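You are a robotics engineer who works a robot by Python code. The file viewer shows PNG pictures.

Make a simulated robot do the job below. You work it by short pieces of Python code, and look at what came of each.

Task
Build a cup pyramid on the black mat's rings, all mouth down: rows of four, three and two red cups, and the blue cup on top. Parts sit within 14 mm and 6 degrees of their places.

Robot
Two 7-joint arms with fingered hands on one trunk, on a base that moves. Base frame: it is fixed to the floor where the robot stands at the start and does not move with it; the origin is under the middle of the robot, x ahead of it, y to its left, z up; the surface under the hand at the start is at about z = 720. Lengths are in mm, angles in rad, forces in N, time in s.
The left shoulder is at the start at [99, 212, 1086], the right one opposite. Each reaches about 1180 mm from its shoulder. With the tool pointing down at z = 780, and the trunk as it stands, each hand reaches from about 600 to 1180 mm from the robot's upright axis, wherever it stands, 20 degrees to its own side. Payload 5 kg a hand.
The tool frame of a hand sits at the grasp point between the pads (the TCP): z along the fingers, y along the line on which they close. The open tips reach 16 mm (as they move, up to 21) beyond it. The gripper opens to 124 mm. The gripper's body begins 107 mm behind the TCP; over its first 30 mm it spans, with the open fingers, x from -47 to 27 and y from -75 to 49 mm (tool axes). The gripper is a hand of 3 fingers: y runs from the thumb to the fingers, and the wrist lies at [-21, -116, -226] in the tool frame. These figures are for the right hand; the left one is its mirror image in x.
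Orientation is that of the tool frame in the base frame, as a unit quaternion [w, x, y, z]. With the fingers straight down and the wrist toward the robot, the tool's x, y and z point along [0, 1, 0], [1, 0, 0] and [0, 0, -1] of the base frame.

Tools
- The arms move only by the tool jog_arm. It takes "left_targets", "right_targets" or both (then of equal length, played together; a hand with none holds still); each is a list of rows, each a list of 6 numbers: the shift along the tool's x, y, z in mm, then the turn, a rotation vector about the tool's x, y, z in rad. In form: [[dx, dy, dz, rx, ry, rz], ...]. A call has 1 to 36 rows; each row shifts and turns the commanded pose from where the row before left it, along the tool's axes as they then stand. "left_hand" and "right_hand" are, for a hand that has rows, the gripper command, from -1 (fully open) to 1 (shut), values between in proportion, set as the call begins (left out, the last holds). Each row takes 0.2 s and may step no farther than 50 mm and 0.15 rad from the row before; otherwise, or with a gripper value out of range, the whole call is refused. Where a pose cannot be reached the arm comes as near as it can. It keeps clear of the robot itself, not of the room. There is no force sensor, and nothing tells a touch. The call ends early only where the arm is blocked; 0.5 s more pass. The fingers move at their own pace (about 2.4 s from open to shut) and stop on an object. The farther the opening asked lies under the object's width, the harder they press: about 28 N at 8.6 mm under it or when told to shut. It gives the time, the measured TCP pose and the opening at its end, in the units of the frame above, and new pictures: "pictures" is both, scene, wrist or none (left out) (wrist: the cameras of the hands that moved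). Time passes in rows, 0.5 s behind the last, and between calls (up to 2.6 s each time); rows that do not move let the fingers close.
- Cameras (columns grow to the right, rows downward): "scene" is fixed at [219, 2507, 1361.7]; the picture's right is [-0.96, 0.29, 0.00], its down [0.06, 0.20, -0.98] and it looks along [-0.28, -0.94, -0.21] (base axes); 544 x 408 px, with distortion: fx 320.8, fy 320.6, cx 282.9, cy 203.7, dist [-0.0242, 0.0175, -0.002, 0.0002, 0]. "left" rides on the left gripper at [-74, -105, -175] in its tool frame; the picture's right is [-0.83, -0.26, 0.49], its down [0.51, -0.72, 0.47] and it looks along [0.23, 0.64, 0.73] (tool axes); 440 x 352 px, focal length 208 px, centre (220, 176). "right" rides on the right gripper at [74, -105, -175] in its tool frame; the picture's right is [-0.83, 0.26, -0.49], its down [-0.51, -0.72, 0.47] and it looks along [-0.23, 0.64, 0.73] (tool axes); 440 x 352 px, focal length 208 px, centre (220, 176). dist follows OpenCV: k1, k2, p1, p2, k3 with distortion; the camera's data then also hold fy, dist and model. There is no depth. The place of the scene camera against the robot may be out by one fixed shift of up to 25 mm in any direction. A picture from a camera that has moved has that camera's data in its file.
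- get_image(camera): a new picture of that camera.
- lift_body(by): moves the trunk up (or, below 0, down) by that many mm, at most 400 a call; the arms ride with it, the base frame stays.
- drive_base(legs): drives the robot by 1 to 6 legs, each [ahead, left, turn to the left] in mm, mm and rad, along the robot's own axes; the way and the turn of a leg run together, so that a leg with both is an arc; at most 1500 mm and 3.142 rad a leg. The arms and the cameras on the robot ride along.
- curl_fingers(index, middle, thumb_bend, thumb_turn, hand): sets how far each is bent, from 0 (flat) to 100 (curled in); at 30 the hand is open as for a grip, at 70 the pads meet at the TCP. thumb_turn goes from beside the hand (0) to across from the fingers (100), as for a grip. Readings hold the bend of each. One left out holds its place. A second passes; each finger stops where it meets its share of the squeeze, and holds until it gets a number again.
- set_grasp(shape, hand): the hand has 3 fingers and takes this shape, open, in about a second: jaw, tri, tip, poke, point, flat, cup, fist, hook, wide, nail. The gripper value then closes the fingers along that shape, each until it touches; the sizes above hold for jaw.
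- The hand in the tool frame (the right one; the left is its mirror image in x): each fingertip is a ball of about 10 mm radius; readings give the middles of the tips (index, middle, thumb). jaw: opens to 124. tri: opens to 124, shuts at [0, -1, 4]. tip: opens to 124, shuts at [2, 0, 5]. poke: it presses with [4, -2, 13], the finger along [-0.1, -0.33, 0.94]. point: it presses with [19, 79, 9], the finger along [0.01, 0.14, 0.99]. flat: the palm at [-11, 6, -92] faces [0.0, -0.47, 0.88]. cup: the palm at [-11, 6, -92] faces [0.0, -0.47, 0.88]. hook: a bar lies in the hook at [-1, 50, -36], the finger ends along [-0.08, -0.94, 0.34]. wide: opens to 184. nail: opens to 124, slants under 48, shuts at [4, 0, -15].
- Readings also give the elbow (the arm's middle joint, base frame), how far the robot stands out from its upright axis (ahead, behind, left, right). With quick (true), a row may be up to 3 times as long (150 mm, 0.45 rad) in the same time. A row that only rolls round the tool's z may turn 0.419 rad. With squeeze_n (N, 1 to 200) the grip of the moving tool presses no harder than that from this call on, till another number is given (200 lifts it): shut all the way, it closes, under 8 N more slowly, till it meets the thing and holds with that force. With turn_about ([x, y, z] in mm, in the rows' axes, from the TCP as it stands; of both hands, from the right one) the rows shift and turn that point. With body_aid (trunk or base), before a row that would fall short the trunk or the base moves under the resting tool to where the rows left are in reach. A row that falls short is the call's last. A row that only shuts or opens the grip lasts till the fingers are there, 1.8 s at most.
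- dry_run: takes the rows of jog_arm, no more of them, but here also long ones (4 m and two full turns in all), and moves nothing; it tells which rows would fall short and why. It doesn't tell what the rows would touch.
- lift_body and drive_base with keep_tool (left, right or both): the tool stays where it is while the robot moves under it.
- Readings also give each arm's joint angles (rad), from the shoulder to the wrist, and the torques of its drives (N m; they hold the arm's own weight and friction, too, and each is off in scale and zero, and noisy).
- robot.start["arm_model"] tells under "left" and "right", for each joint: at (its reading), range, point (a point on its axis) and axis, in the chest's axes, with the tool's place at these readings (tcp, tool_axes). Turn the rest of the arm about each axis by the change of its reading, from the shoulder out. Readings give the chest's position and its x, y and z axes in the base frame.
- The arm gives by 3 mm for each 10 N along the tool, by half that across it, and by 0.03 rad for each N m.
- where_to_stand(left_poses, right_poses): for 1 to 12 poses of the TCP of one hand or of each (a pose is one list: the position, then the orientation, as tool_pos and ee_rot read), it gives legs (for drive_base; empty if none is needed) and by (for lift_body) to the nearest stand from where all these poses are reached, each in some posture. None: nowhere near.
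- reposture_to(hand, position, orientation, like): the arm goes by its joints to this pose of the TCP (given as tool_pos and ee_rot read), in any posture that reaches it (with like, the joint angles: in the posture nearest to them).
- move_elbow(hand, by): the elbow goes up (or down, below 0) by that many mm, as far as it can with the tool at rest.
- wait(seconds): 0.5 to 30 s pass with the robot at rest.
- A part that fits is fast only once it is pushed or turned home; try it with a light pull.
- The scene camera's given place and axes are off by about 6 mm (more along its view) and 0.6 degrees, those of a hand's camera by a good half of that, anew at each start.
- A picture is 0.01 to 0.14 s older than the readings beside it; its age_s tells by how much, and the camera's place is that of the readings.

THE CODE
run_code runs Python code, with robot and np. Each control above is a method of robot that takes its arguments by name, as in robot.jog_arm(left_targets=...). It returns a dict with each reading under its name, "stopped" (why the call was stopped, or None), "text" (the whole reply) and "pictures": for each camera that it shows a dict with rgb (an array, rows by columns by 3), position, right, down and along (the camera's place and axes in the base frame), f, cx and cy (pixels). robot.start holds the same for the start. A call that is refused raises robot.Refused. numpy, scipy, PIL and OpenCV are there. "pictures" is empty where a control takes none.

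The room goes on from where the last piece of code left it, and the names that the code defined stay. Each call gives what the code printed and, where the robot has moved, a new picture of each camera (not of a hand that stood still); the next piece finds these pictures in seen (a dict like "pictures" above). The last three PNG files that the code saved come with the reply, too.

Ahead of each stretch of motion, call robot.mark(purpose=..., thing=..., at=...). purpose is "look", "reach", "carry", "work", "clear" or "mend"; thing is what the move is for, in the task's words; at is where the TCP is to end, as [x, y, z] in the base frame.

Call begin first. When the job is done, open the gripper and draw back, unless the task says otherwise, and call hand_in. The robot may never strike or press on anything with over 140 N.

Request:
begin()

```text
The code runs in /workdir/runs/start0.
time: 0.0
left_tool_pos: [697.7, 412.0, 1039.3]
left_ee_rot: [0.0, 0.707, 0.707, 0.0]
left_width: 123.5
left_shape: jaw
left_bend: [30.0, 30.0, 30.0, 97.0]
left_fingertips: [[-8.6, 71.0, 4.4], [15.7, 71.4, 4.4], [0.2, -72.3, 2.3]]
left_joint angles: [1.485, 0.817, -0.061, 1.991, 0.927, -2.007, 0.379]
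left_joint torques: [31.33, 15.89, 11.53, 3.35, -0.55, 1.43, 0.54]
left_elbow: [371.0, 561.1, 896.4]
right_tool_pos: [709.6, -161.7, 1043.5]
right_ee_rot: [0.0, 0.707, 0.707, 0.0]
right_width: 123.4
right_shape: jaw
right_bend: [30.0, 30.0, 30.0, 97.0]
right_fingertips: [[9.9, 70.1, 4.5], [-16.3, 72.1, 5.0], [-0.6, -72.0, 2.4]]
right_joint angles: [1.826, 0.656, -0.639, 2.084, 0.937, -2.011, 0.904]
right_joint torques: [35.5, 3.34, 16.68, 1.81, -0.92, 0.98, -0.22]
right_elbow: [473.3, -486.8, 967.6]
trunk travel left (down, up): [-275.0, 288.0]
robot x, y, heading: [2.6, 2.0, 0.004]
stands out: [804.0, 297.0, 652.0, 580.0]
chest position: [81.8, 0.3, 1098.2]
chest axes: [[0.8074, 0.0, -0.59], [0.0, 1.0, 0.0], [0.59, 0.0, 0.8074]]
at 0 s; pictures: scene, right, left
```

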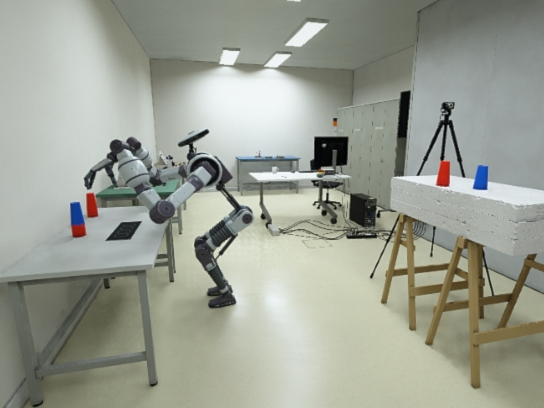

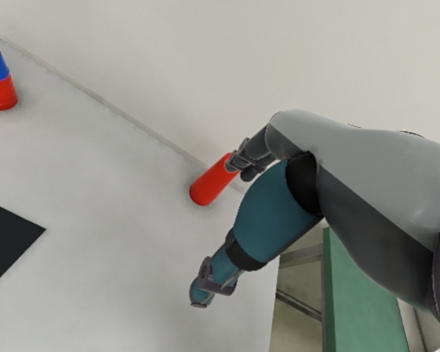

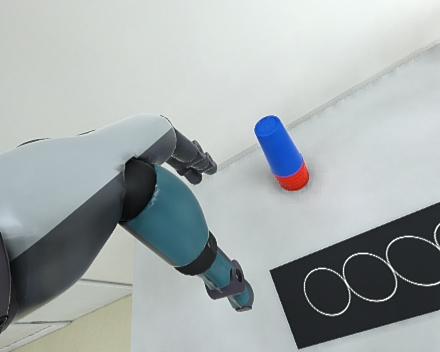

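```python
import numpy as np, cv2, json
from PIL import Image
s=robot.start
print(s.keys())
for k,p in s['pictures'].items():
    print(k,{a:(b if a!='rgb' else b.shape) for a,b in p.items()})
print(s['arm_model'])
def up(img,box,scale,name):
    x0,y0,x1,y1=box
    im=Image.fromarray(img[y0:y1,x0:x1]).resize((int((x1-x0)*scale),int((y1-y0)*scale)),Image.BICUBIC)
    im.save(name)
P=s['pictures']
up(P['scene']['rgb'],(0,120,260,320),4,'a.png')
up(P['left']['rgb'],(200,80,440,352),4,'b.png')
up(P['right']['rgb'],(0,20,280,300),4,'c.png')
```

```text
dict_keys(['stopped', 'text', 'time', 'left_tool_pos', 'left_ee_rot', 'left_width', 'left_shape', 'left_bend', 'left_fingertips', 'left_joint angles', 'left_joint torques', 'left_elbow', 'right_tool_pos', 'right_ee_rot', 'right_width', 'right_shape', 'right_bend', 'right_fingertips', 'right_joint angles', 'right_joint torques', 'right_elbow', 'trunk travel left (down, up)', 'robot x, y, heading', 'stands out', 'chest position', 'chest axes', 'pictures', 'arm_model'])
scene {'position': array([ 219. , 2507. , 1361.7]), 'right': array([-0.9566,  0.2913,  0.    ]), 'down': array([ 0.0602,  0.1976, -0.9784]), 'along': array([-0.285 , -0.936 , -0.2066]), 'f': 320.8, 'cx': 282.9, 'cy': 203.7, 'fy': 320.6, 'dist': array([-0.0242,  0.0175, -0.002 ,  0.0002,  0.    ]), 'model': 'radial', 'age_s': 0.012, 'rgb': (408, 544, 3)}
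right {'position': array([ 603.3,  -88.4, 1218. ]), 'right': array([ 0.2616, -0.8297,  0.493 ]), 'down': array([-0.7212, -0.5075, -0.4714]), 'along': array([ 0.6413, -0.2323, -0.7312]), 'f': 207.6, 'cx': 220.0, 'cy': 176.0, 'age_s': 0.022, 'rgb': (352, 440, 3)}
left {'position': array([ 592.4,  338.2, 1215.7]), 'right': array([-0.2629, -0.8303, -0.4915]), 'down': array([-0.7222,  0.5071, -0.4704]), 'along': array([ 0.6398,  0.2313, -0.733 ]), 'f': 207.6, 'cx': 220.0, 'cy': 176.0, 'age_s': 0.019, 'rgb': (352, 440, 3)}
{'left': {'at': [1.48545, 0.81681, -0.06091, 1.99072, 0.92642, -2.00713, 0.37943], 'range': [[-1.15192, 2.96706], [-0.40143, 2.56563], [-2.56563, 2.56563], [0.03491, 2.51327], [-2.86234, 2.86234], [-2.00713, 2.00713], [-3.00197, 3.00197]], 'point': [[20.0, 127.9, 0.0], [20.0, 211.7, 0.0], [117.9, 316.4, -8.4], [350.9, 559.0, 7.7], [352.6, 534.9, 151.4], [304.6, 434.2, 430.3], [357.2, 434.2, 414.3]], 'axis': [[0.0, -1.0, 0.0], [0.0853, 0.0, 0.9964], [-0.682, -0.729, 0.0584], [0.7198, -0.6833, -0.1227], [0.1599, 0.3352, -0.9285], [-0.1077, -0.929, -0.354], [-0.9569, 0.0002, 0.2905]], 'slides': [False, False, False, False, False, False, False], 'tcp': [531.0, 412.8, 316.3], 'tool_axes': [[0.0001, 1.0, -0.0006], [0.8079, 0.0003, 0.5894], [0.5894, -0.0005, -0.8079]]}, 'right': {'at': [1.82561, 0.65677, -0.63931, 2.08322, 0.93689, -2.0101, 0.90408], 'range': [[-1.15192, 2.96706], [-0.40143, 2.56563], [-2.56563, 2.56563], [0.03491, 2.51327], [-2.86234, 2.86234], [-2.00713, 2.00713], [-3.00197, 3.00197]], 'point': [[20.0, -128.0, 0.0], [20.0, -211.7, 0.0], [130.0, -299.4, 28.6], [392.0, -486.8, 126.7], [384.1, -397.1, 241.3], [310.6, -183.6, 439.2], [363.2, -183.6, 423.3]], 'axis': [[0.0, -1.0, 0.0], [0.252, 0.0, -0.9677], [0.7664, -0.6105, 0.1996], [-0.6245, -0.6355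, 0.454], [-0.2448, 0.7112, 0.659], [0.2276, -0.6185, 0.7521], [0.9571, -0.0001, -0.2897]], 'slides': [False, False, False, False, False, False, False], 'tcp': [537.1, -162.2, 325.5], 'tool_axes': [[0.0001, 1.0, 0.0001], [0.8074, -0.0001, 0.59], [0.59, 0.0, -0.8074]]}}
at 0 s; pictures: a.png, b.png, c.png
```

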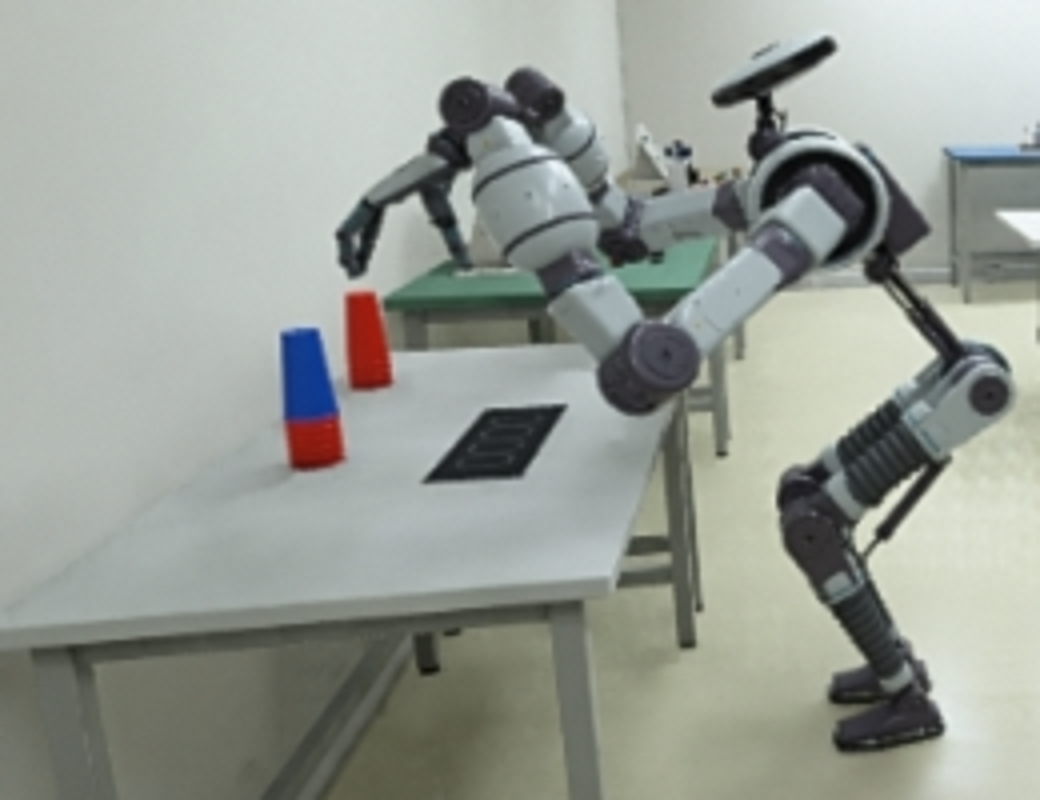

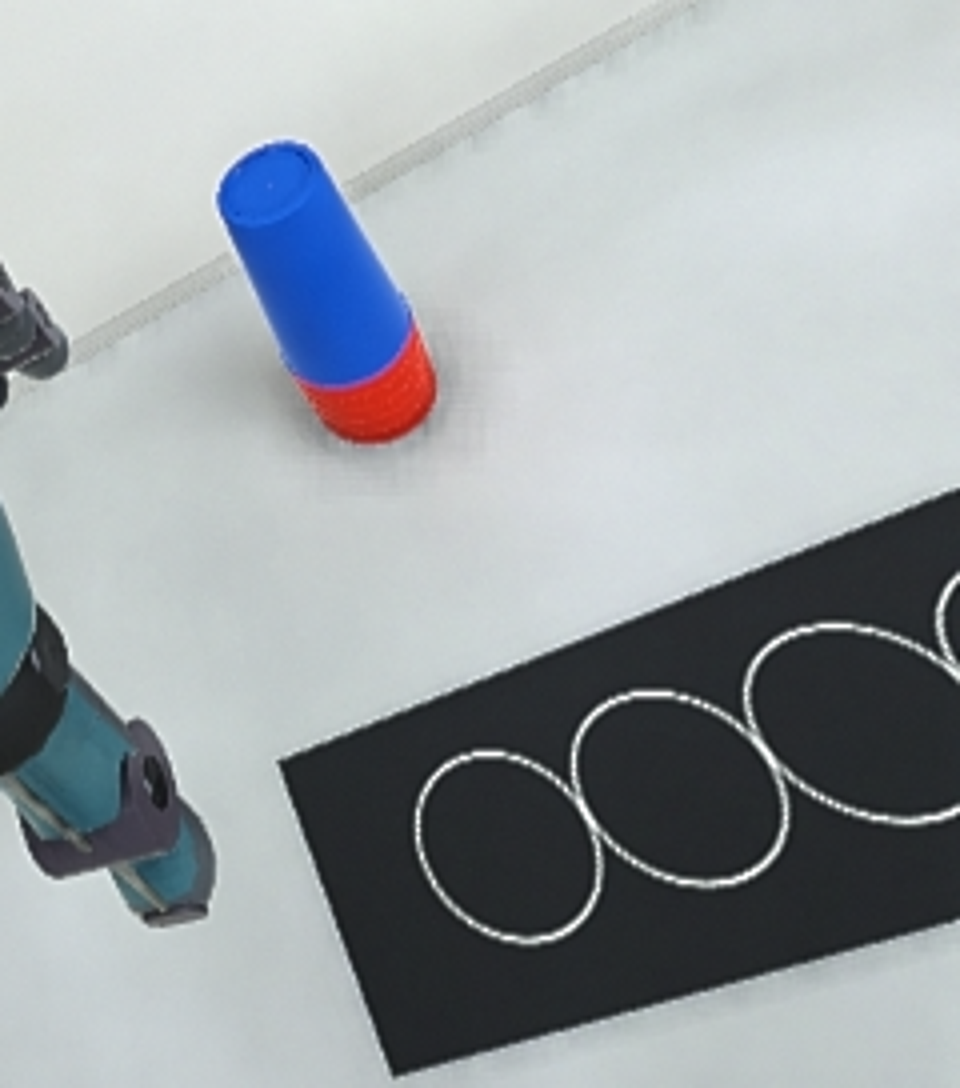

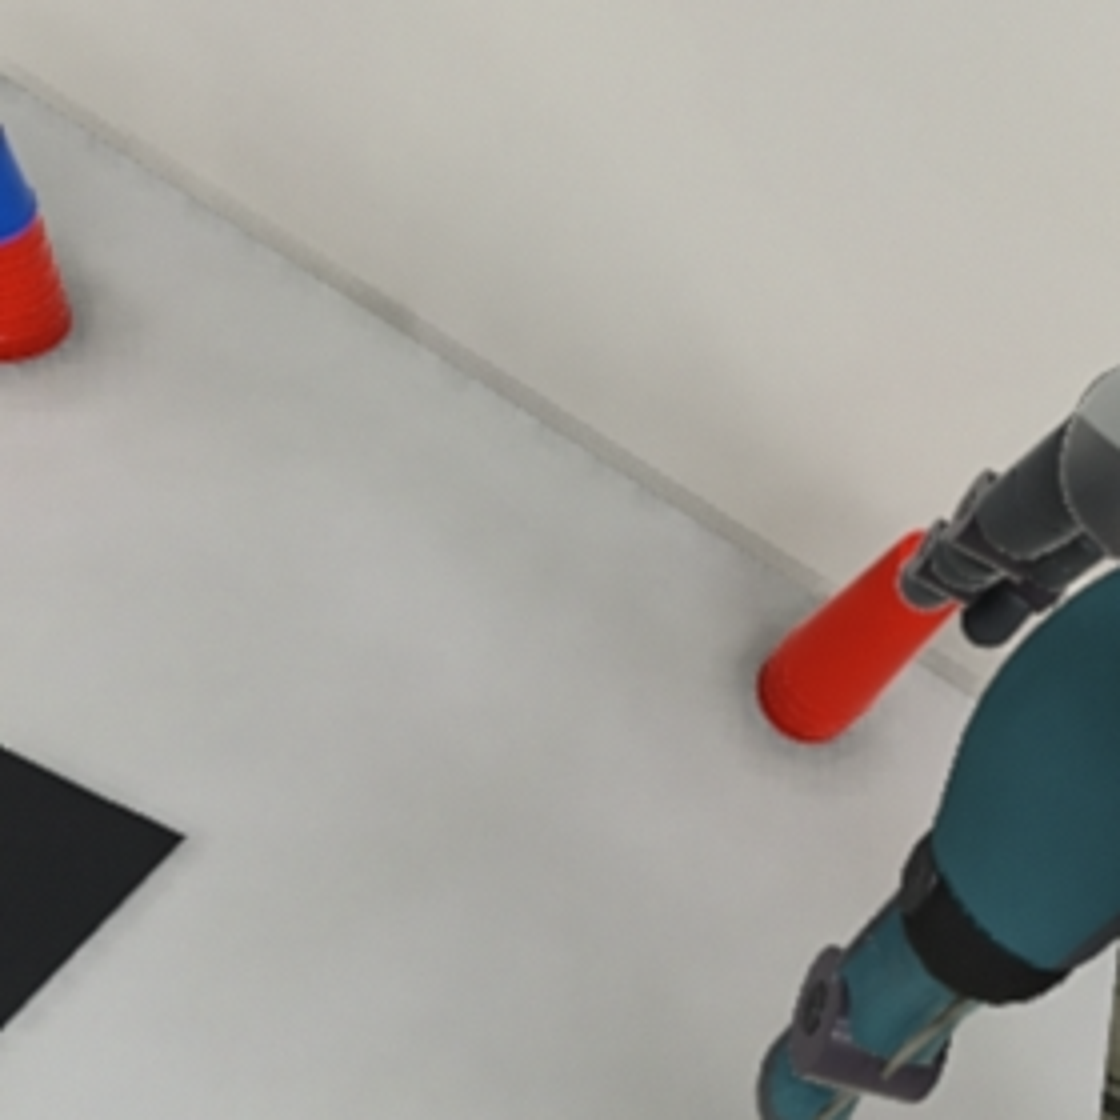

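```python
def up(img,box,scale,name,interp=Image.BICUBIC):
    x0,y0,x1,y1=box
    im=Image.fromarray(img[y0:y1,x0:x1]).resize((int((x1-x0)*scale),int((y1-y0)*scale)),interp)
    im.save(name)
def stackavg(cam,n=8):
    ims=[]
    for i in range(n):
        r=robot.get_image(camera=cam)
        p=r['pictures'][cam]
        ims.append(p['rgb'].astype(float))
    p=dict(p); p['rgb']=np.clip(np.mean(ims,0)+.5,0,255).astype(np.uint8)
    p['std']=np.std(ims,0).mean()
    return p,r
Sc,r=stackavg('scene',4); print(Sc['std'], r['text'])
up(Sc['rgb'],(55,185,115,245),16,'a.png',Image.LANCZOS)
up(Sc['rgb'],(420,145,510,205),12,'b.png',Image.LANCZOS)
up(P['left']['rgb'],(245,105,325,200),11,'c.png',Image.LANCZOS)
```

```text
0.6041220699836557 taken
at 0 s; pictures: a.png, b.png, c.png
```

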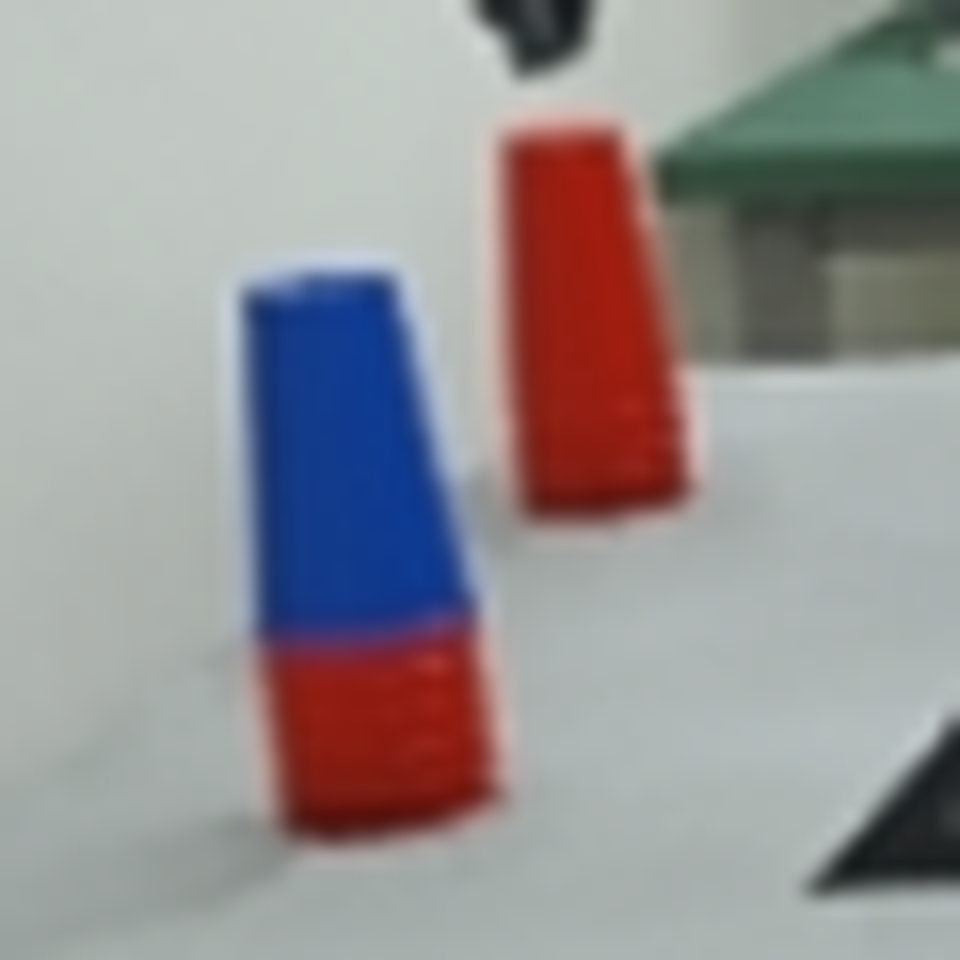

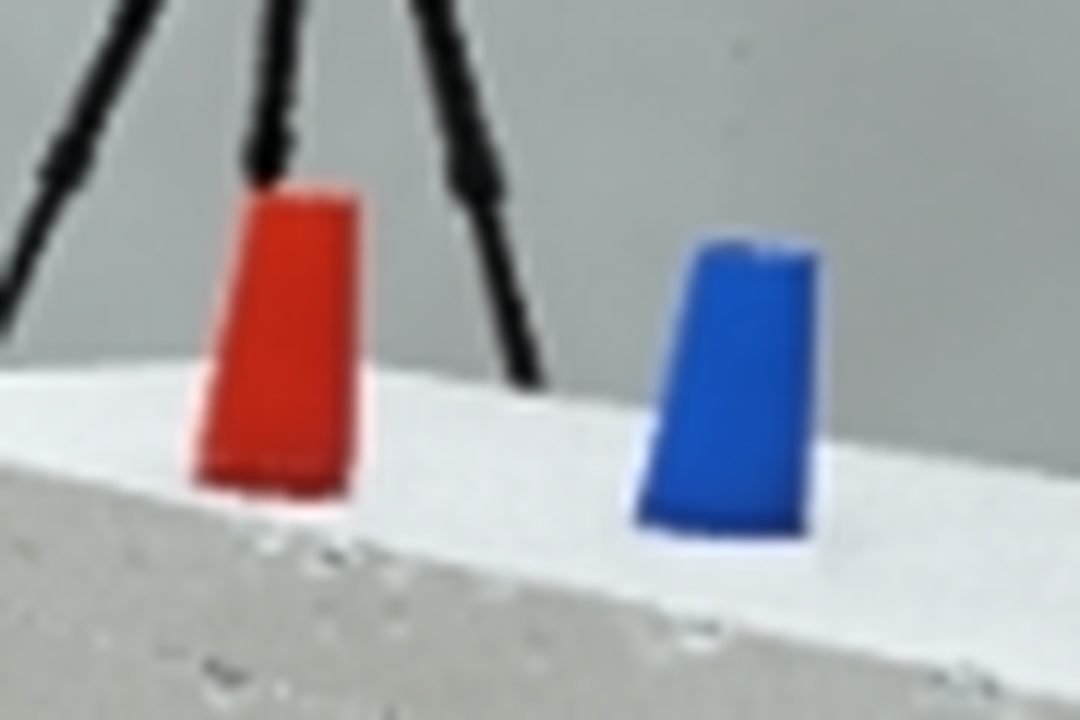

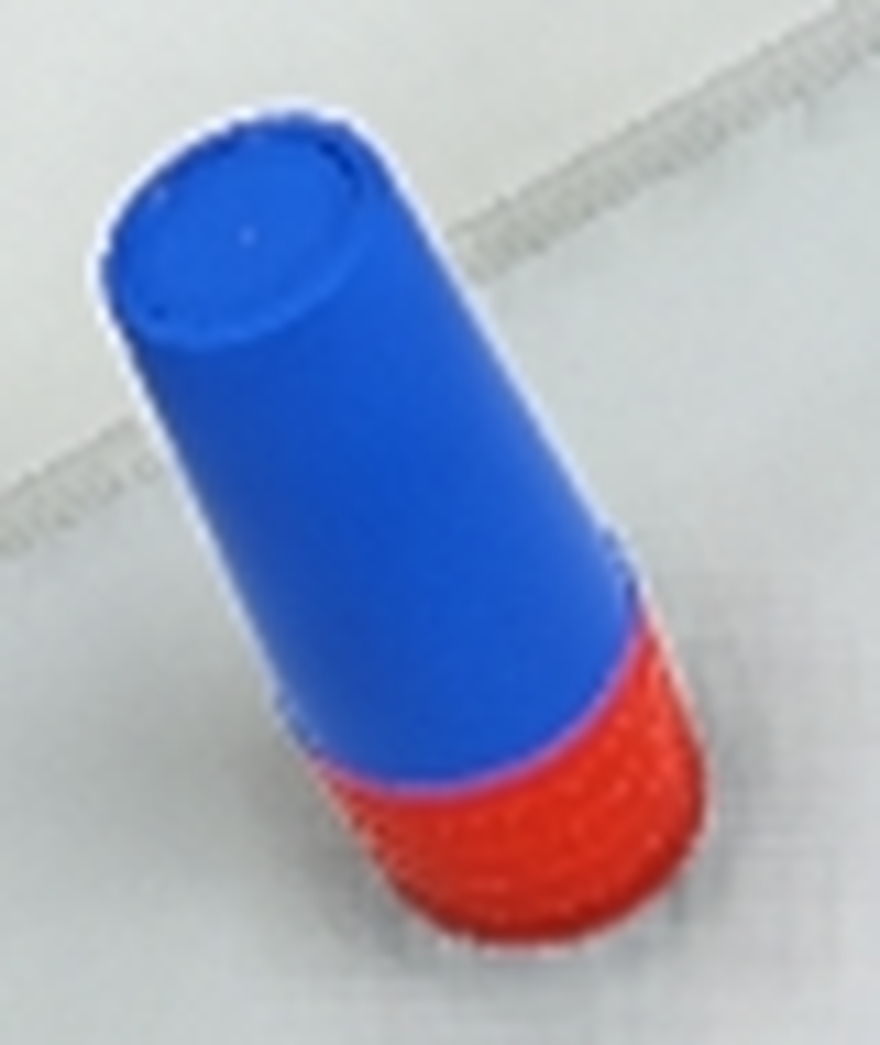

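```python
from scipy.spatial.transform import Rotation as Rot
from scipy.optimize import least_squares
def ray(p,u,v):
    u=np.asarray(u,float);v=np.asarray(v,float)
    if 'dist' in p:
        K=np.array([[p['f'],0,p['cx']],[0,p['fy'],p['cy']],[0,0,1]])
        xy=cv2.undistortPoints(np.stack([u,v],-1).reshape(-1,1,2),K,np.array(p['dist'])).reshape(u.shape+(2,))
        x,y=xy[...,0],xy[...,1]
    else:
        x=(u-p['cx'])/p['f'];y=(v-p['cy'])/p['f']
    d=x[...,None]*p['right']+y[...,None]*p['down']+p['along']
    return d/np.linalg.norm(d,axis=-1,keepdims=True)
def onz(p,u,v,z):
    d=ray(p,u,v);t=(z-p['position'][2])/d[...,2]
    return p['position']+d*t[...,None]
def proj(p,X):
    X=np.asarray(X,float)-p['position']
    z=X@p['along'];x=X@p['right']/z;y=X@p['down']/z
    if 'dist' in p:
        k1,k2,p1,p2,k3=p['dist'];r2=x*x+y*y
        rad=1+k1*r2+k2*r2**2+k3*r2**3
        x,y=x*rad+2*p1*x*y+p2*(r2+2*x*x),y*rad+p1*(r2+2*y*y)+2*p2*x*y
        return np.stack([p['f']*x+p['cx'],p['fy']*y+p['cy']],-1)
    return np.stack([p['f']*x+p['cx'],p['f']*y+p['cy']],-1)
def ortho(p,z,xr,yr,res=1.0):
    xs=np.arange(xr[1],xr[0],-res);ys=np.arange(yr[1],yr[0],-res)
    Y,X=np.meshgrid(ys,xs)
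    uv=proj(p,np.stack([X,Y,np.full_like(X,z)],-1)).astype(np.float32)
    return cv2.remap(p['rgb'],uv[...,0],uv[...,1],cv2.INTER_CUBIC)
L0,_=stackavg('left',4);R0,_=stackavg('right',4)
ims=[ortho(p,721,(350,1100),(-500,700),1.0) for p in (L0,R0,Sc)]
for im,n in zip(ims,'abc'):
    im=im.copy()
    for x in range(400,1100,100): cv2.line(im,(0,1100-x),(1200,1100-x),(0,200,0),1); cv2.putText(im,str(x),(2,1100-x-2),0,.5,(255,255,0))
    for y in range(-400,700,100): cv2.line(im,(700-y,0),(700-y,750),(0,200,0),1); cv2.putText(im,str(y),(700-y+2,12),0,.5,(255,255,0))
    Image.fromarray(im).save(n+'.png')
```

```text
at 0 s; pictures: a.png, b.png, c.png
```

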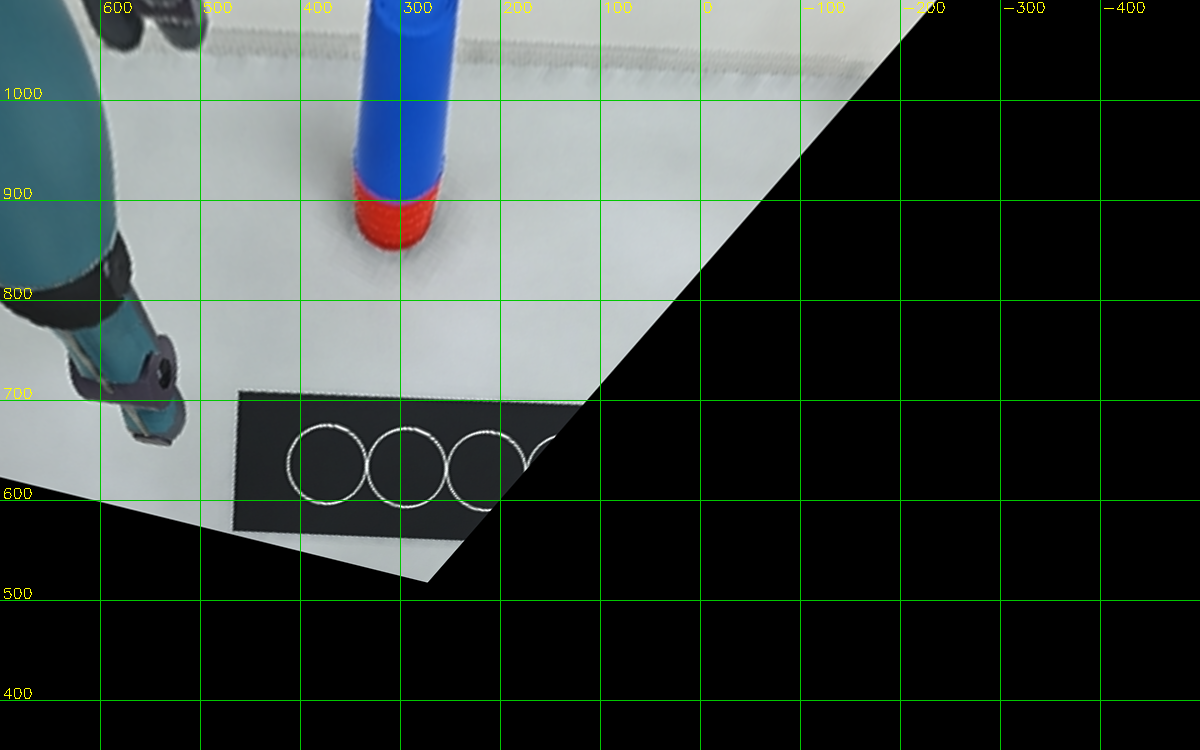

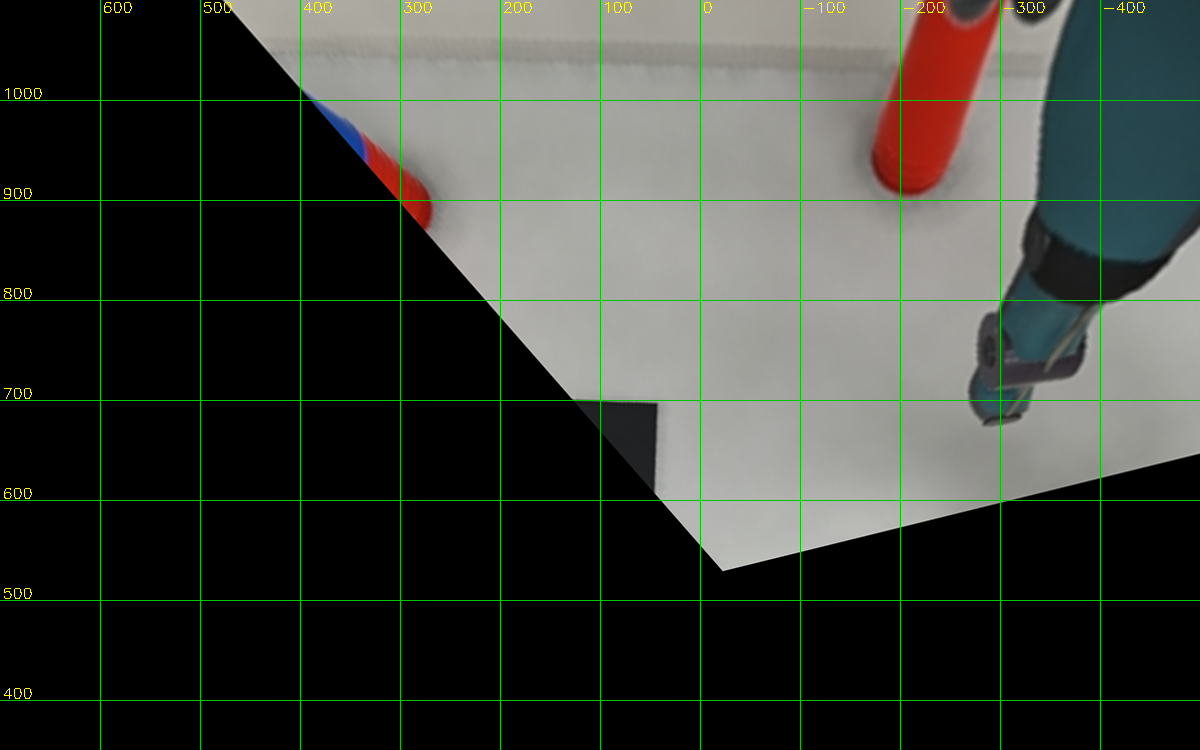

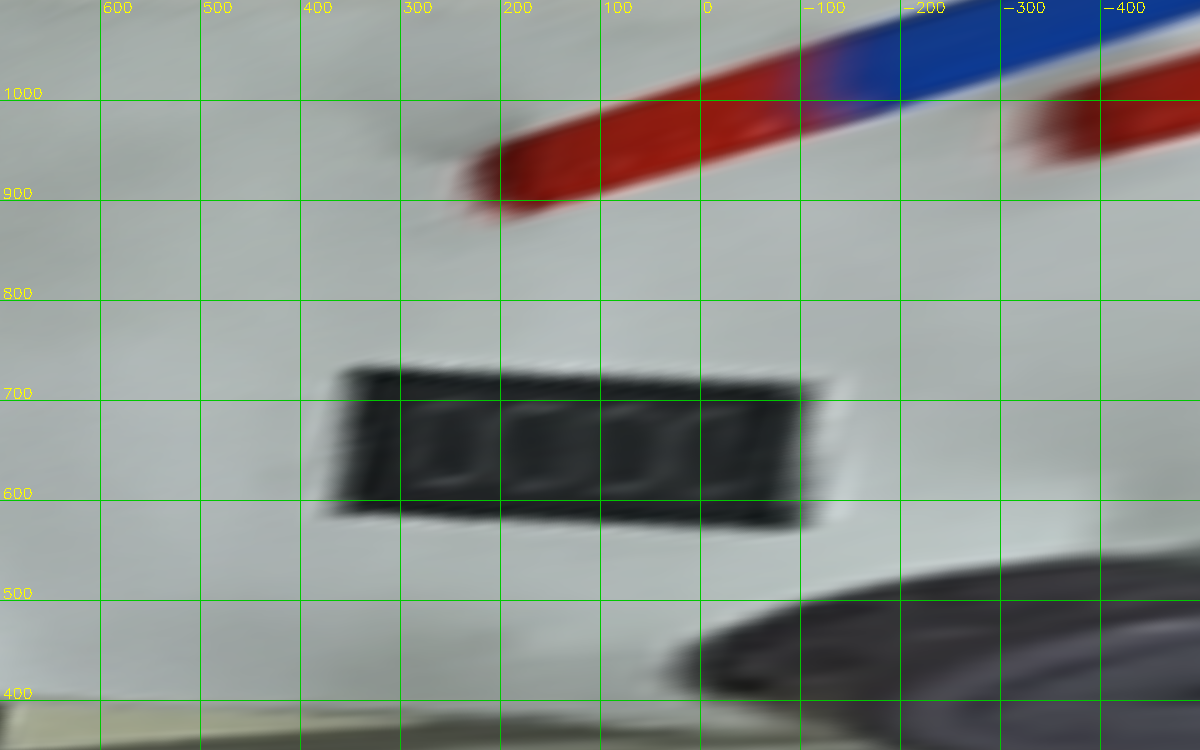

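```python
from scipy.spatial import ConvexHull
from skimage import measure
```

```text
Traceback (most recent call last):
  File "code4", line 3, in <module>
    from skimage import measure
ModuleNotFoundError: No module named 'skimage'
at 0 s; pictures: none, as the robot has not moved
```

```python
from scipy.spatial import ConvexHull
from scipy import ndimage as ndi
def satmap(rgb):
    f=rgb.astype(float)
    return (f.max(-1)-f.min(-1))
def outline(p,box,kind='any',thr=None,S=6):
    x0,y0,x1,y1=box
    f=p['rgb'][y0:y1,x0:x1].astype(np.float32)
    f=cv2.resize(f,None,fx=S,fy=S,interpolation=cv2.INTER_CUBIC)
    R,G,B=f[...,0],f[...,1],f[...,2]
    if kind=='any': m=np.maximum(R,B)-G
    elif kind=='red': m=R-np.maximum(G,B)
    elif kind=='blue': m=B-R
    if thr is None: thr=0.5*np.percentile(m[m>40],50)
    mask=(m>thr).astype(np.uint8)
    cs,_=cv2.findContours(mask,cv2.RETR_EXTERNAL,cv2.CHAIN_APPROX_NONE)
    c=max(cs,key=cv2.contourArea)[:,0,:].astype(float)
    c=(c+0.5)/S-0.5+[x0,y0]
    return c[::3]
th=np.linspace(0,2*np.pi,72,endpoint=False)
def circ(c,r,z): return np.stack([c[0]+r*np.cos(th),c[1]+r*np.sin(th),np.full_like(th,z)],-1)
def hull_sd(pts2,q):
    H=ConvexHull(pts2)
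    return (q@H.equations[:,:2].T+H.equations[:,2]).max(1)
def draw(p,box,S,curves,name,pts=None):
    x0,y0,x1,y1=box
    im=cv2.resize(p['rgb'][y0:y1,x0:x1],None,fx=S,fy=S,interpolation=cv2.INTER_CUBIC).copy()
    for c in curves:
        uv=(proj(p,c)-[x0,y0]+.5)*S-.5
        cv2.polylines(im,[np.round(uv*8).astype(np.int32)],True,(0,255,0),1,cv2.LINE_AA,3)
    if pts is not None:
        for q in pts: cv2.circle(im,tuple(np.round((q-[x0,y0]+.5)*S).astype(int)),1,(255,255,0),-1)
    if name: Image.fromarray(im).save(name)
    return im
cL=outline(L0,(245,105,325,200))
def mod(x,z0=720):
    c=x[:2];R,r,h1,h2=x[2:6]
    return [circ(c,R,z0),circ(c,R,z0+h1),circ(c,r,z0+h2)]
f=lambda x: hull_sd(proj(L0,np.vstack(mod(x))),cL)
o=least_squares(f,[890,306,38,27,60,180],loss='soft_l1',f_scale=.3);print(o.x,np.std(o.fun))
draw(L0,(245,105,325,200),11,mod(o.x),'a.png',cL)
xL=o.x
cR=outline(R0,(180,140,250,215),'red')
k=(cR[:,1]>172)|((cR[:,0]<222))
def g(x): return hull_sd(proj(R0,np.vstack(mod([x[0],x[1],x[2],xL[3],x[3],x[3]+xL[5]-xL[4]]))),cR[k])
o=least_squares(g,[940,-208,38,30],loss='soft_l1',f_scale=.3);print(o.x,np.std(o.fun))
x=o.x
draw(R0,(180,140,250,215),11,mod([x[0],x[1],x[2],xL[3],x[3],x[3]+xL[5]-xL[4]]),'b.png',cR[k])
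```

```text
[888.90410848 306.94009181  38.52253916  24.68349935  41.52772318
 210.2911348 ] 0.32480204993643214
[ 944.95735674 -209.54786177   38.06435543   15.3143432 ] 0.8650799453323608
at 0 s; pictures: a.png, b.png
```

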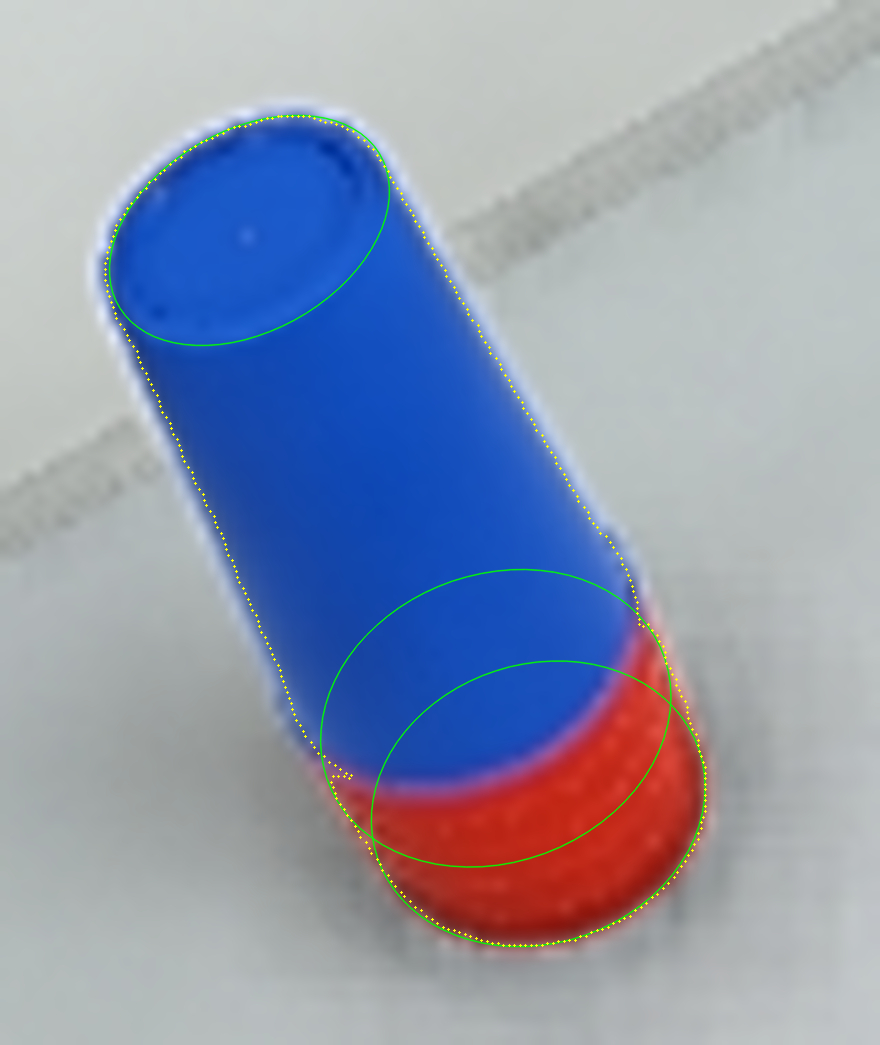

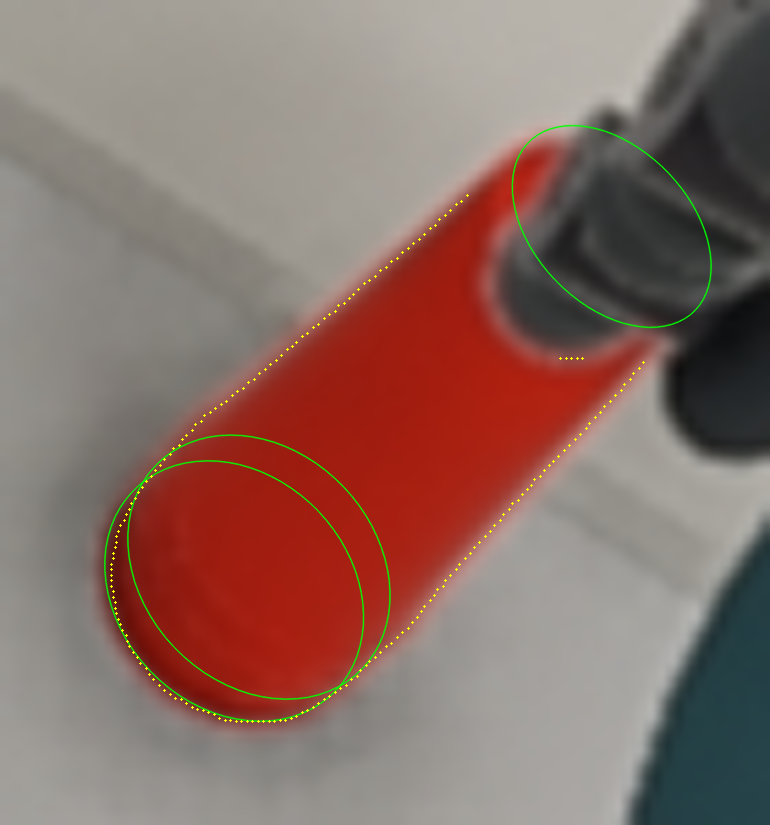

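```python
# rim profile along the near side of the left stack, in the left camera
def sample(p,X):
    uv=proj(p,X).astype(np.float32)
    return cv2.remap(p['rgb'].astype(np.float32),uv[...,0],uv[...,1],cv2.INTER_CUBIC)
def unwrap(p,c,R,zs,half=1.3,n=200):
    a0=np.arctan2(p['position'][1]-c[1],p['position'][0]-c[0])
    a=a0+np.linspace(-half,half,n)
    A,Z=np.meshgrid(a,zs)
    return sample(p,np.stack([c[0]+R*np.cos(A),c[1]+R*np.sin(A),Z],-1))
zs=np.arange(830,705,-.25)
outs=[]
for p,c in ((L0,(889,307)),(R0,(889,307)),(R0,(945,-209))):
    u=unwrap(p,c,38,zs,n=300)
    g_=u.sum(-1); g_=g_-cv2.GaussianBlur(g_,(0,0),14)
    g_=cv2.blur(g_,(25,1))
    outs.append(np.vstack([np.clip(u,0,255).astype(np.uint8),np.repeat(np.clip(128+g_*8,0,255).astype(np.uint8)[...,None],3,-1)]))
im=np.hstack(outs).copy()
for z in range(710,830,10):
    for off in (0,len(zs)):
        y=int((830-z)*4)+off; cv2.line(im,(0,y),(12,y),(0,255,0),1);cv2.putText(im,str(z),(14,y+4),0,.4,(0,255,0))
Image.fromarray(im).save('a.png')
u=unwrap(L0,(889,307),38,zs,half=.6).mean(1)
for z,v in zip(zs[::4],u[::4]): print(z,np.round(v,0),end=' | ')
```

```text
830.0 [ 24.  76. 180.] | 829.0 [ 24.  76. 180.] | 828.0 [ 24.  76. 180.] | 827.0 [ 24.  76. 180.] | 826.0 [ 24.  77. 180.] | 825.0 [ 24.  77. 180.] | 824.0 [ 24.  77. 180.] | 823.0 [ 24.  77. 180.] | 822.0 [ 24.  77. 180.] | 821.0 [ 25.  77. 180.] | 820.0 [ 25.  77. 180.] | 819.0 [ 25.  77. 181.] | 818.0 [ 25.  77. 181.] | 817.0 [ 25.  77. 181.] | 816.0 [ 25.  77. 181.] | 815.0 [ 25.  77. 181.] | 814.0 [ 25.  77. 181.] | 813.0 [ 25.  77. 181.] | 812.0 [ 25.  77. 181.] | 811.0 [ 25.  77. 181.] | 810.0 [ 25.  77. 181.] | 809.0 [ 25.  76. 181.] | 808.0 [ 26.  76. 180.] | 807.0 [ 27.  75. 180.] | 806.0 [ 28.  73. 178.] | 805.0 [ 30.  71. 176.] | 804.0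 [ 33.  69. 174.] | 803.0 [ 39.  68. 172.] | 802.0 [ 49.  69. 170.] | 801.0 [ 62.  71. 170.] | 800.0 [ 78.  74. 170.] | 799.0 [ 95.  78. 168.] | 798.0 [112.  80. 164.] | 797.0 [127.  80. 156.] | 796.0 [140.  77. 146.] | 795.0 [151.  72. 132.] | 794.0 [158.  66. 117.] | 793.0 [165.  59. 100.] | 792.0 [170.  52.  84.] | 791.0 [174.  46.  70.] | 790.0 [177.  42.  58.] | 789.0 [180.  39.  48.] | 788.0 [183.  38.  41.] | 787.0 [187.  38.  36.] | 786.0 [190.  39.  33.] | 785.0 [193.  41.  32.] | 784.0 [195.  42.  31.] | 783.0 [197.  44.  31.] | 782.0 [197.  44.  30.] | 781.0 [197.  44.  29.] | 780.0 [196.  43.  28.] | 779.0 [194.  42.  27.] | 778.0 [193.  41.  26.] | 777.0 [192.  40.  25.] | 776.0 [191.  40.  24.] | 775.0 [190.  39.  23.] | 774.0 [190.  39.  23.] | 773.0 [190.  39.  23.] | 772.0 [190.  39.  23.] | 771.0 [191.  40.  24.] | 770.0 [192.  41.  25.] | 769.0 [194.  42.  26.] | 768.0 [195.  43.  27.] | 767.0 [195.  44.  28.] | 766.0 [195.  44.  28.] | 765.0 [194.  43.  28.] | 764.0 [193.  42.  27.] | 763.0 [192.  41.  26.] | 762.0 [190.  40.  25.] | 761.0 [189.  39.  24.] | 760.0 [188.  39.  23.] | 759.0 [187.  38.  23.] | 758.0 [187.  38.  23.] | 757.0 [188.  39.  24.] | 756.0 [188.  40.  25.] | 755.0 [189.  41.  26.] | 754.0 [190.  42.  27.] | 753.0 [191.  43.  28.] | 752.0 [191.  44.  29.] | 751.0 [191.  44.  29.] | 750.0 [189.  43.  28.] | 749.0 [187.  42.  27.] | 748.0 [185.  40.  26.] | 747.0 [183.  39.  25.] | 746.0 [181.  38.  24.] | 745.0 [180.  37.  24.] | 744.0 [179.  37.  24.] | 743.0 [179.  38.  24.] | 742.0 [179.  38.  25.] | 741.0 [179.  39.  26.] | 740.0 [179.  40.  27.] | 739.0 [179.  41.  28.] | 738.0 [179.  42.  29.] | 737.0 [178.  42.  30.] | 736.0 [177.  42.  29.] | 735.0 [175.  41.  29.] | 734.0 [171.  39.  27.] | 733.0 [167.  37.  25.] | 732.0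 [162.  34.  23.] | 731.0 [158.  31.  21.] | 730.0 [153.  29.  19.] | 729.0 [149.  28.  19.] | 728.0 [145.  27.  19.] | 727.0 [141.  28.  21.] | 726.0 [138.  30.  23.] | 725.0 [136.  33.  27.] | 724.0 [135.  37.  32.] | 723.0 [135.  43.  39.] | 722.0 [136.  51.  48.] | 721.0 [138.  61.  59.] | 720.0 [142.  73.  72.] | 719.0 [146.  86.  85.] | 718.0 [151.  98.  98.] | 717.0 [155. 110. 111.] | 716.0 [159. 121. 122.] | 715.0 [160. 131. 132.] | 714.0 [161. 138. 139.] | 713.0 [160. 142. 144.] | 712.0 [158. 145. 148.] | 711.0 [156. 147. 150.] | 710.0 [154. 148. 151.] | 709.0 [152. 150. 152.] | 708.0 [150. 151. 153.] | 707.0 [150. 151. 154.] | 706.0 [149. 152. 155.] |
at 0 s; pictures: a.png
```

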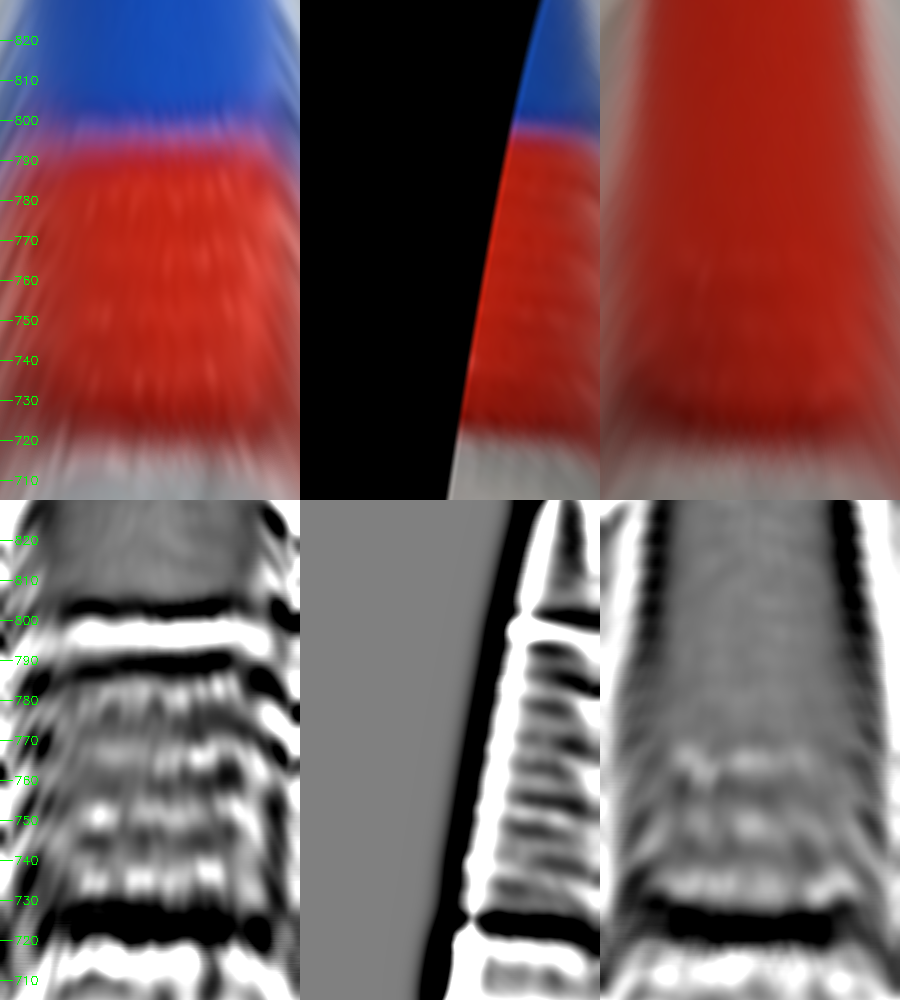

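```python
AM=s['arm_model']
def q2R(q): return Rot.from_quat([q[1],q[2],q[3],q[0]]).as_matrix()
def R2q(R):
    q=Rot.from_matrix(R).as_quat(); return [q[3],q[0],q[1],q[2]]
R_DOWN=np.array([[0,1,0],[1,0,0],[0,0,-1.]]).T
def Rdown(yaw=0,tilt=0):
    return Rot.from_euler('z',yaw).as_matrix()@Rot.from_euler('y',-tilt).as_matrix()@R_DOWN
def fk(hand,q,cp,ca):
    m=AM[hand];R=np.eye(3);t=np.zeros(3);pts=[]
    for i in range(7):
        p=np.array(m['point'][i]);a=np.array(m['axis'][i])
        pts.append(R@p+t)
        Ri=Rot.from_rotvec(a*(q[i]-m['at'][i])).as_matrix()
        t=R@(p-Ri@p)+t;R=R@Ri
    tcp=R@np.array(m['tcp'])+t;Rt=R@np.array(m['tool_axes']).T
    C=np.array(ca).T
    return C@tcp+cp,C@Rt,np.array(pts)@C.T+cp
def ik(hand,p,R,q0,cp,ca,w=5):
    rg=np.array(AM[hand]['range'])
    def f(q):
        a,b,_=fk(hand,q,cp,ca)
        return np.r_[a-p,300*Rot.from_matrix(b@R.T).as_rotvec(),w*(q-q0)]
    o=least_squares(f,np.clip(q0,rg[:,0]+1e-3,rg[:,1]-1e-3),bounds=(rg[:,0],rg[:,1]))
    return o.x,np.linalg.norm(o.fun[:6]),fk(hand,o.x,cp,ca)[2]
np.set_printoptions(precision=2,suppress=True,linewidth=170)
cp=np.array(s['chest position']);ca=s['chest axes']
for h in ('left','right'): print(fk(h,s[h+'_joint angles'],cp,ca))
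q0=np.array(s['right_joint angles'])
for p,yaw in [((889,307,900),0),((889,307,900),.45),((889,307,1040),.45),((636,373,840),.45),((636,373,840),0),((636,373,1000),.45),((626,133,840),.3),((626,133,1000),.3),((945,-209,880),0),((945,-209,1020),0),((630,213,1110),.3),((630,293,1140),.3)]:
    q,e,pts=ik('right',np.array(p,float),Rdown(yaw),q0,cp,ca)
    print(p,yaw,'err %.1f'%e,q,'elbow',pts[3].round(),'wrist',pts[5].round())
def rows_to(p0,R0,p1,R1):
    return [list(R0.T@(np.array(p1)-p0))+list(Rot.from_matrix(R0.T@R1).as_rotvec())]
pr=np.array(s['right_tool_pos']);Rr=q2R(s['right_ee_rot'])
pl=np.array(s['left_tool_pos']);Rl=q2R(s['left_ee_rot'])
print(robot.dry_run(left_targets=rows_to(pl,Rl,(889,307,990),Rdown(0))+[[0,0,80,0,0,0],[0,0,-150,0,0,0]])['text'])
```

```text
(array([ 697.02,  413.  , 1040.05]), array([[ 0.,  1., -0.],
       [ 1., -0., -0.],
       [-0., -0., -1.]]), array([[  97.95,  128.2 , 1086.4 ],
       [  97.95,  212.  , 1086.4 ],
       [ 171.99,  316.72, 1021.84],
       [ 369.53,  559.36,  897.31],
       [ 455.72,  535.22, 1012.29],
       [ 581.59,  434.44, 1265.72],
       [ 614.6 ,  434.42, 1221.76]]))
(array([ 707.13, -161.52, 1044.47]), array([[-0.,  1.,  0.],
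       [ 1.,  0., -0.],
       [-0.,  0., -1.]]), array([[  97.95, -127.7 , 1086.4 ],
       [  97.95, -211.4 , 1086.4 ],
       [ 203.72, -299.01, 1044.61],
       [ 473.29, -486.21,  969.29],
       [ 534.32, -396.46, 1066.58],
       [ 591.26, -182.96, 1269.86],
       [ 624.37, -182.94, 1226.  ]]))
(889, 307, 900) 0 err 0.2 [ 1.98 -0.22 -1.07  1.01  0.51 -1.56  1.  ] elbow [ 551.  -77. 1001.] wrist [ 773.  285. 1125.]
(889, 307, 900) 0.45 err 0.2 [ 1.94 -0.15 -1.01  1.07  0.68 -1.39  0.56] elbow [ 556. -109.  985.] wrist [ 794.  237. 1125.]
(889, 307, 1040) 0.45 err 0.3 [ 2.13 -0.2  -0.93  0.97  0.76 -1.5   0.51] elbow [ 561.  -88. 1075.] wrist [ 794.  237. 1265.]
(636, 373, 840) 0.45 err 0.1 [ 1.76 -0.15 -1.21  1.64  0.53 -1.68  1.  ] elbow [ 526. -107.  898.] wrist [ 541.  303. 1065.]
(636, 373, 840) 0 err 0.1 [ 1.78 -0.24 -1.24  1.56  0.42 -1.93  1.38] elbow [518. -63. 909.] wrist [ 520.  351. 1065.]
(636, 373, 1000) 0.45 err 0.1 [ 1.98 -0.21 -1.06  1.6   0.71 -1.82  0.98] elbow [ 551.  -79. 1002.] wrist [ 541.  303. 1225.]
(626, 133, 840) 0.3 err 0.1 [ 1.65  0.27 -1.07  2.12  0.58 -1.85  1.05] elbow [ 505. -310.  853.] wrist [ 522.   78. 1065.]
(626, 133, 1000) 0.3 err 0.1 [ 1.9   0.2  -0.94  2.07  0.84 -2.01  1.09] elbow [ 557. -278.  965.] wrist [ 522.   78. 1225.]
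(945, -209, 880) 0 err 0.1 [ 1.75  0.57 -0.78  1.47  0.73 -1.48  0.57] elbow [ 485. -446.  929.] wrist [ 829. -230. 1105.]
(945, -209, 1020) 0 err 0.1 [ 1.94  0.53 -0.75  1.41  0.79 -1.64  0.53] elbow [ 517. -430. 1003.] wrist [ 829. -230. 1245.]
(630, 213, 1110) 0.3 err 0.1 [ 2.15  0.04 -0.96  1.83  0.96 -2.01  1.14] elbow [ 578. -201. 1082.] wrist [ 526.  158. 1335.]
(630, 293, 1140) 0.3 err 0.1 [ 2.2  -0.13 -0.95  1.64  0.9  -2.01  1.11] elbow [ 568. -120. 1108.] wrist [ 526.  238. 1365.]
every row is in reach
left fingertips at the last pose, as now bent (base frame): [[961.0, 299.0, 1057.0], [961.0, 324.0, 1056.0], [818.0, 308.0, 1059.0]]
at 0 s; pictures: scene
```

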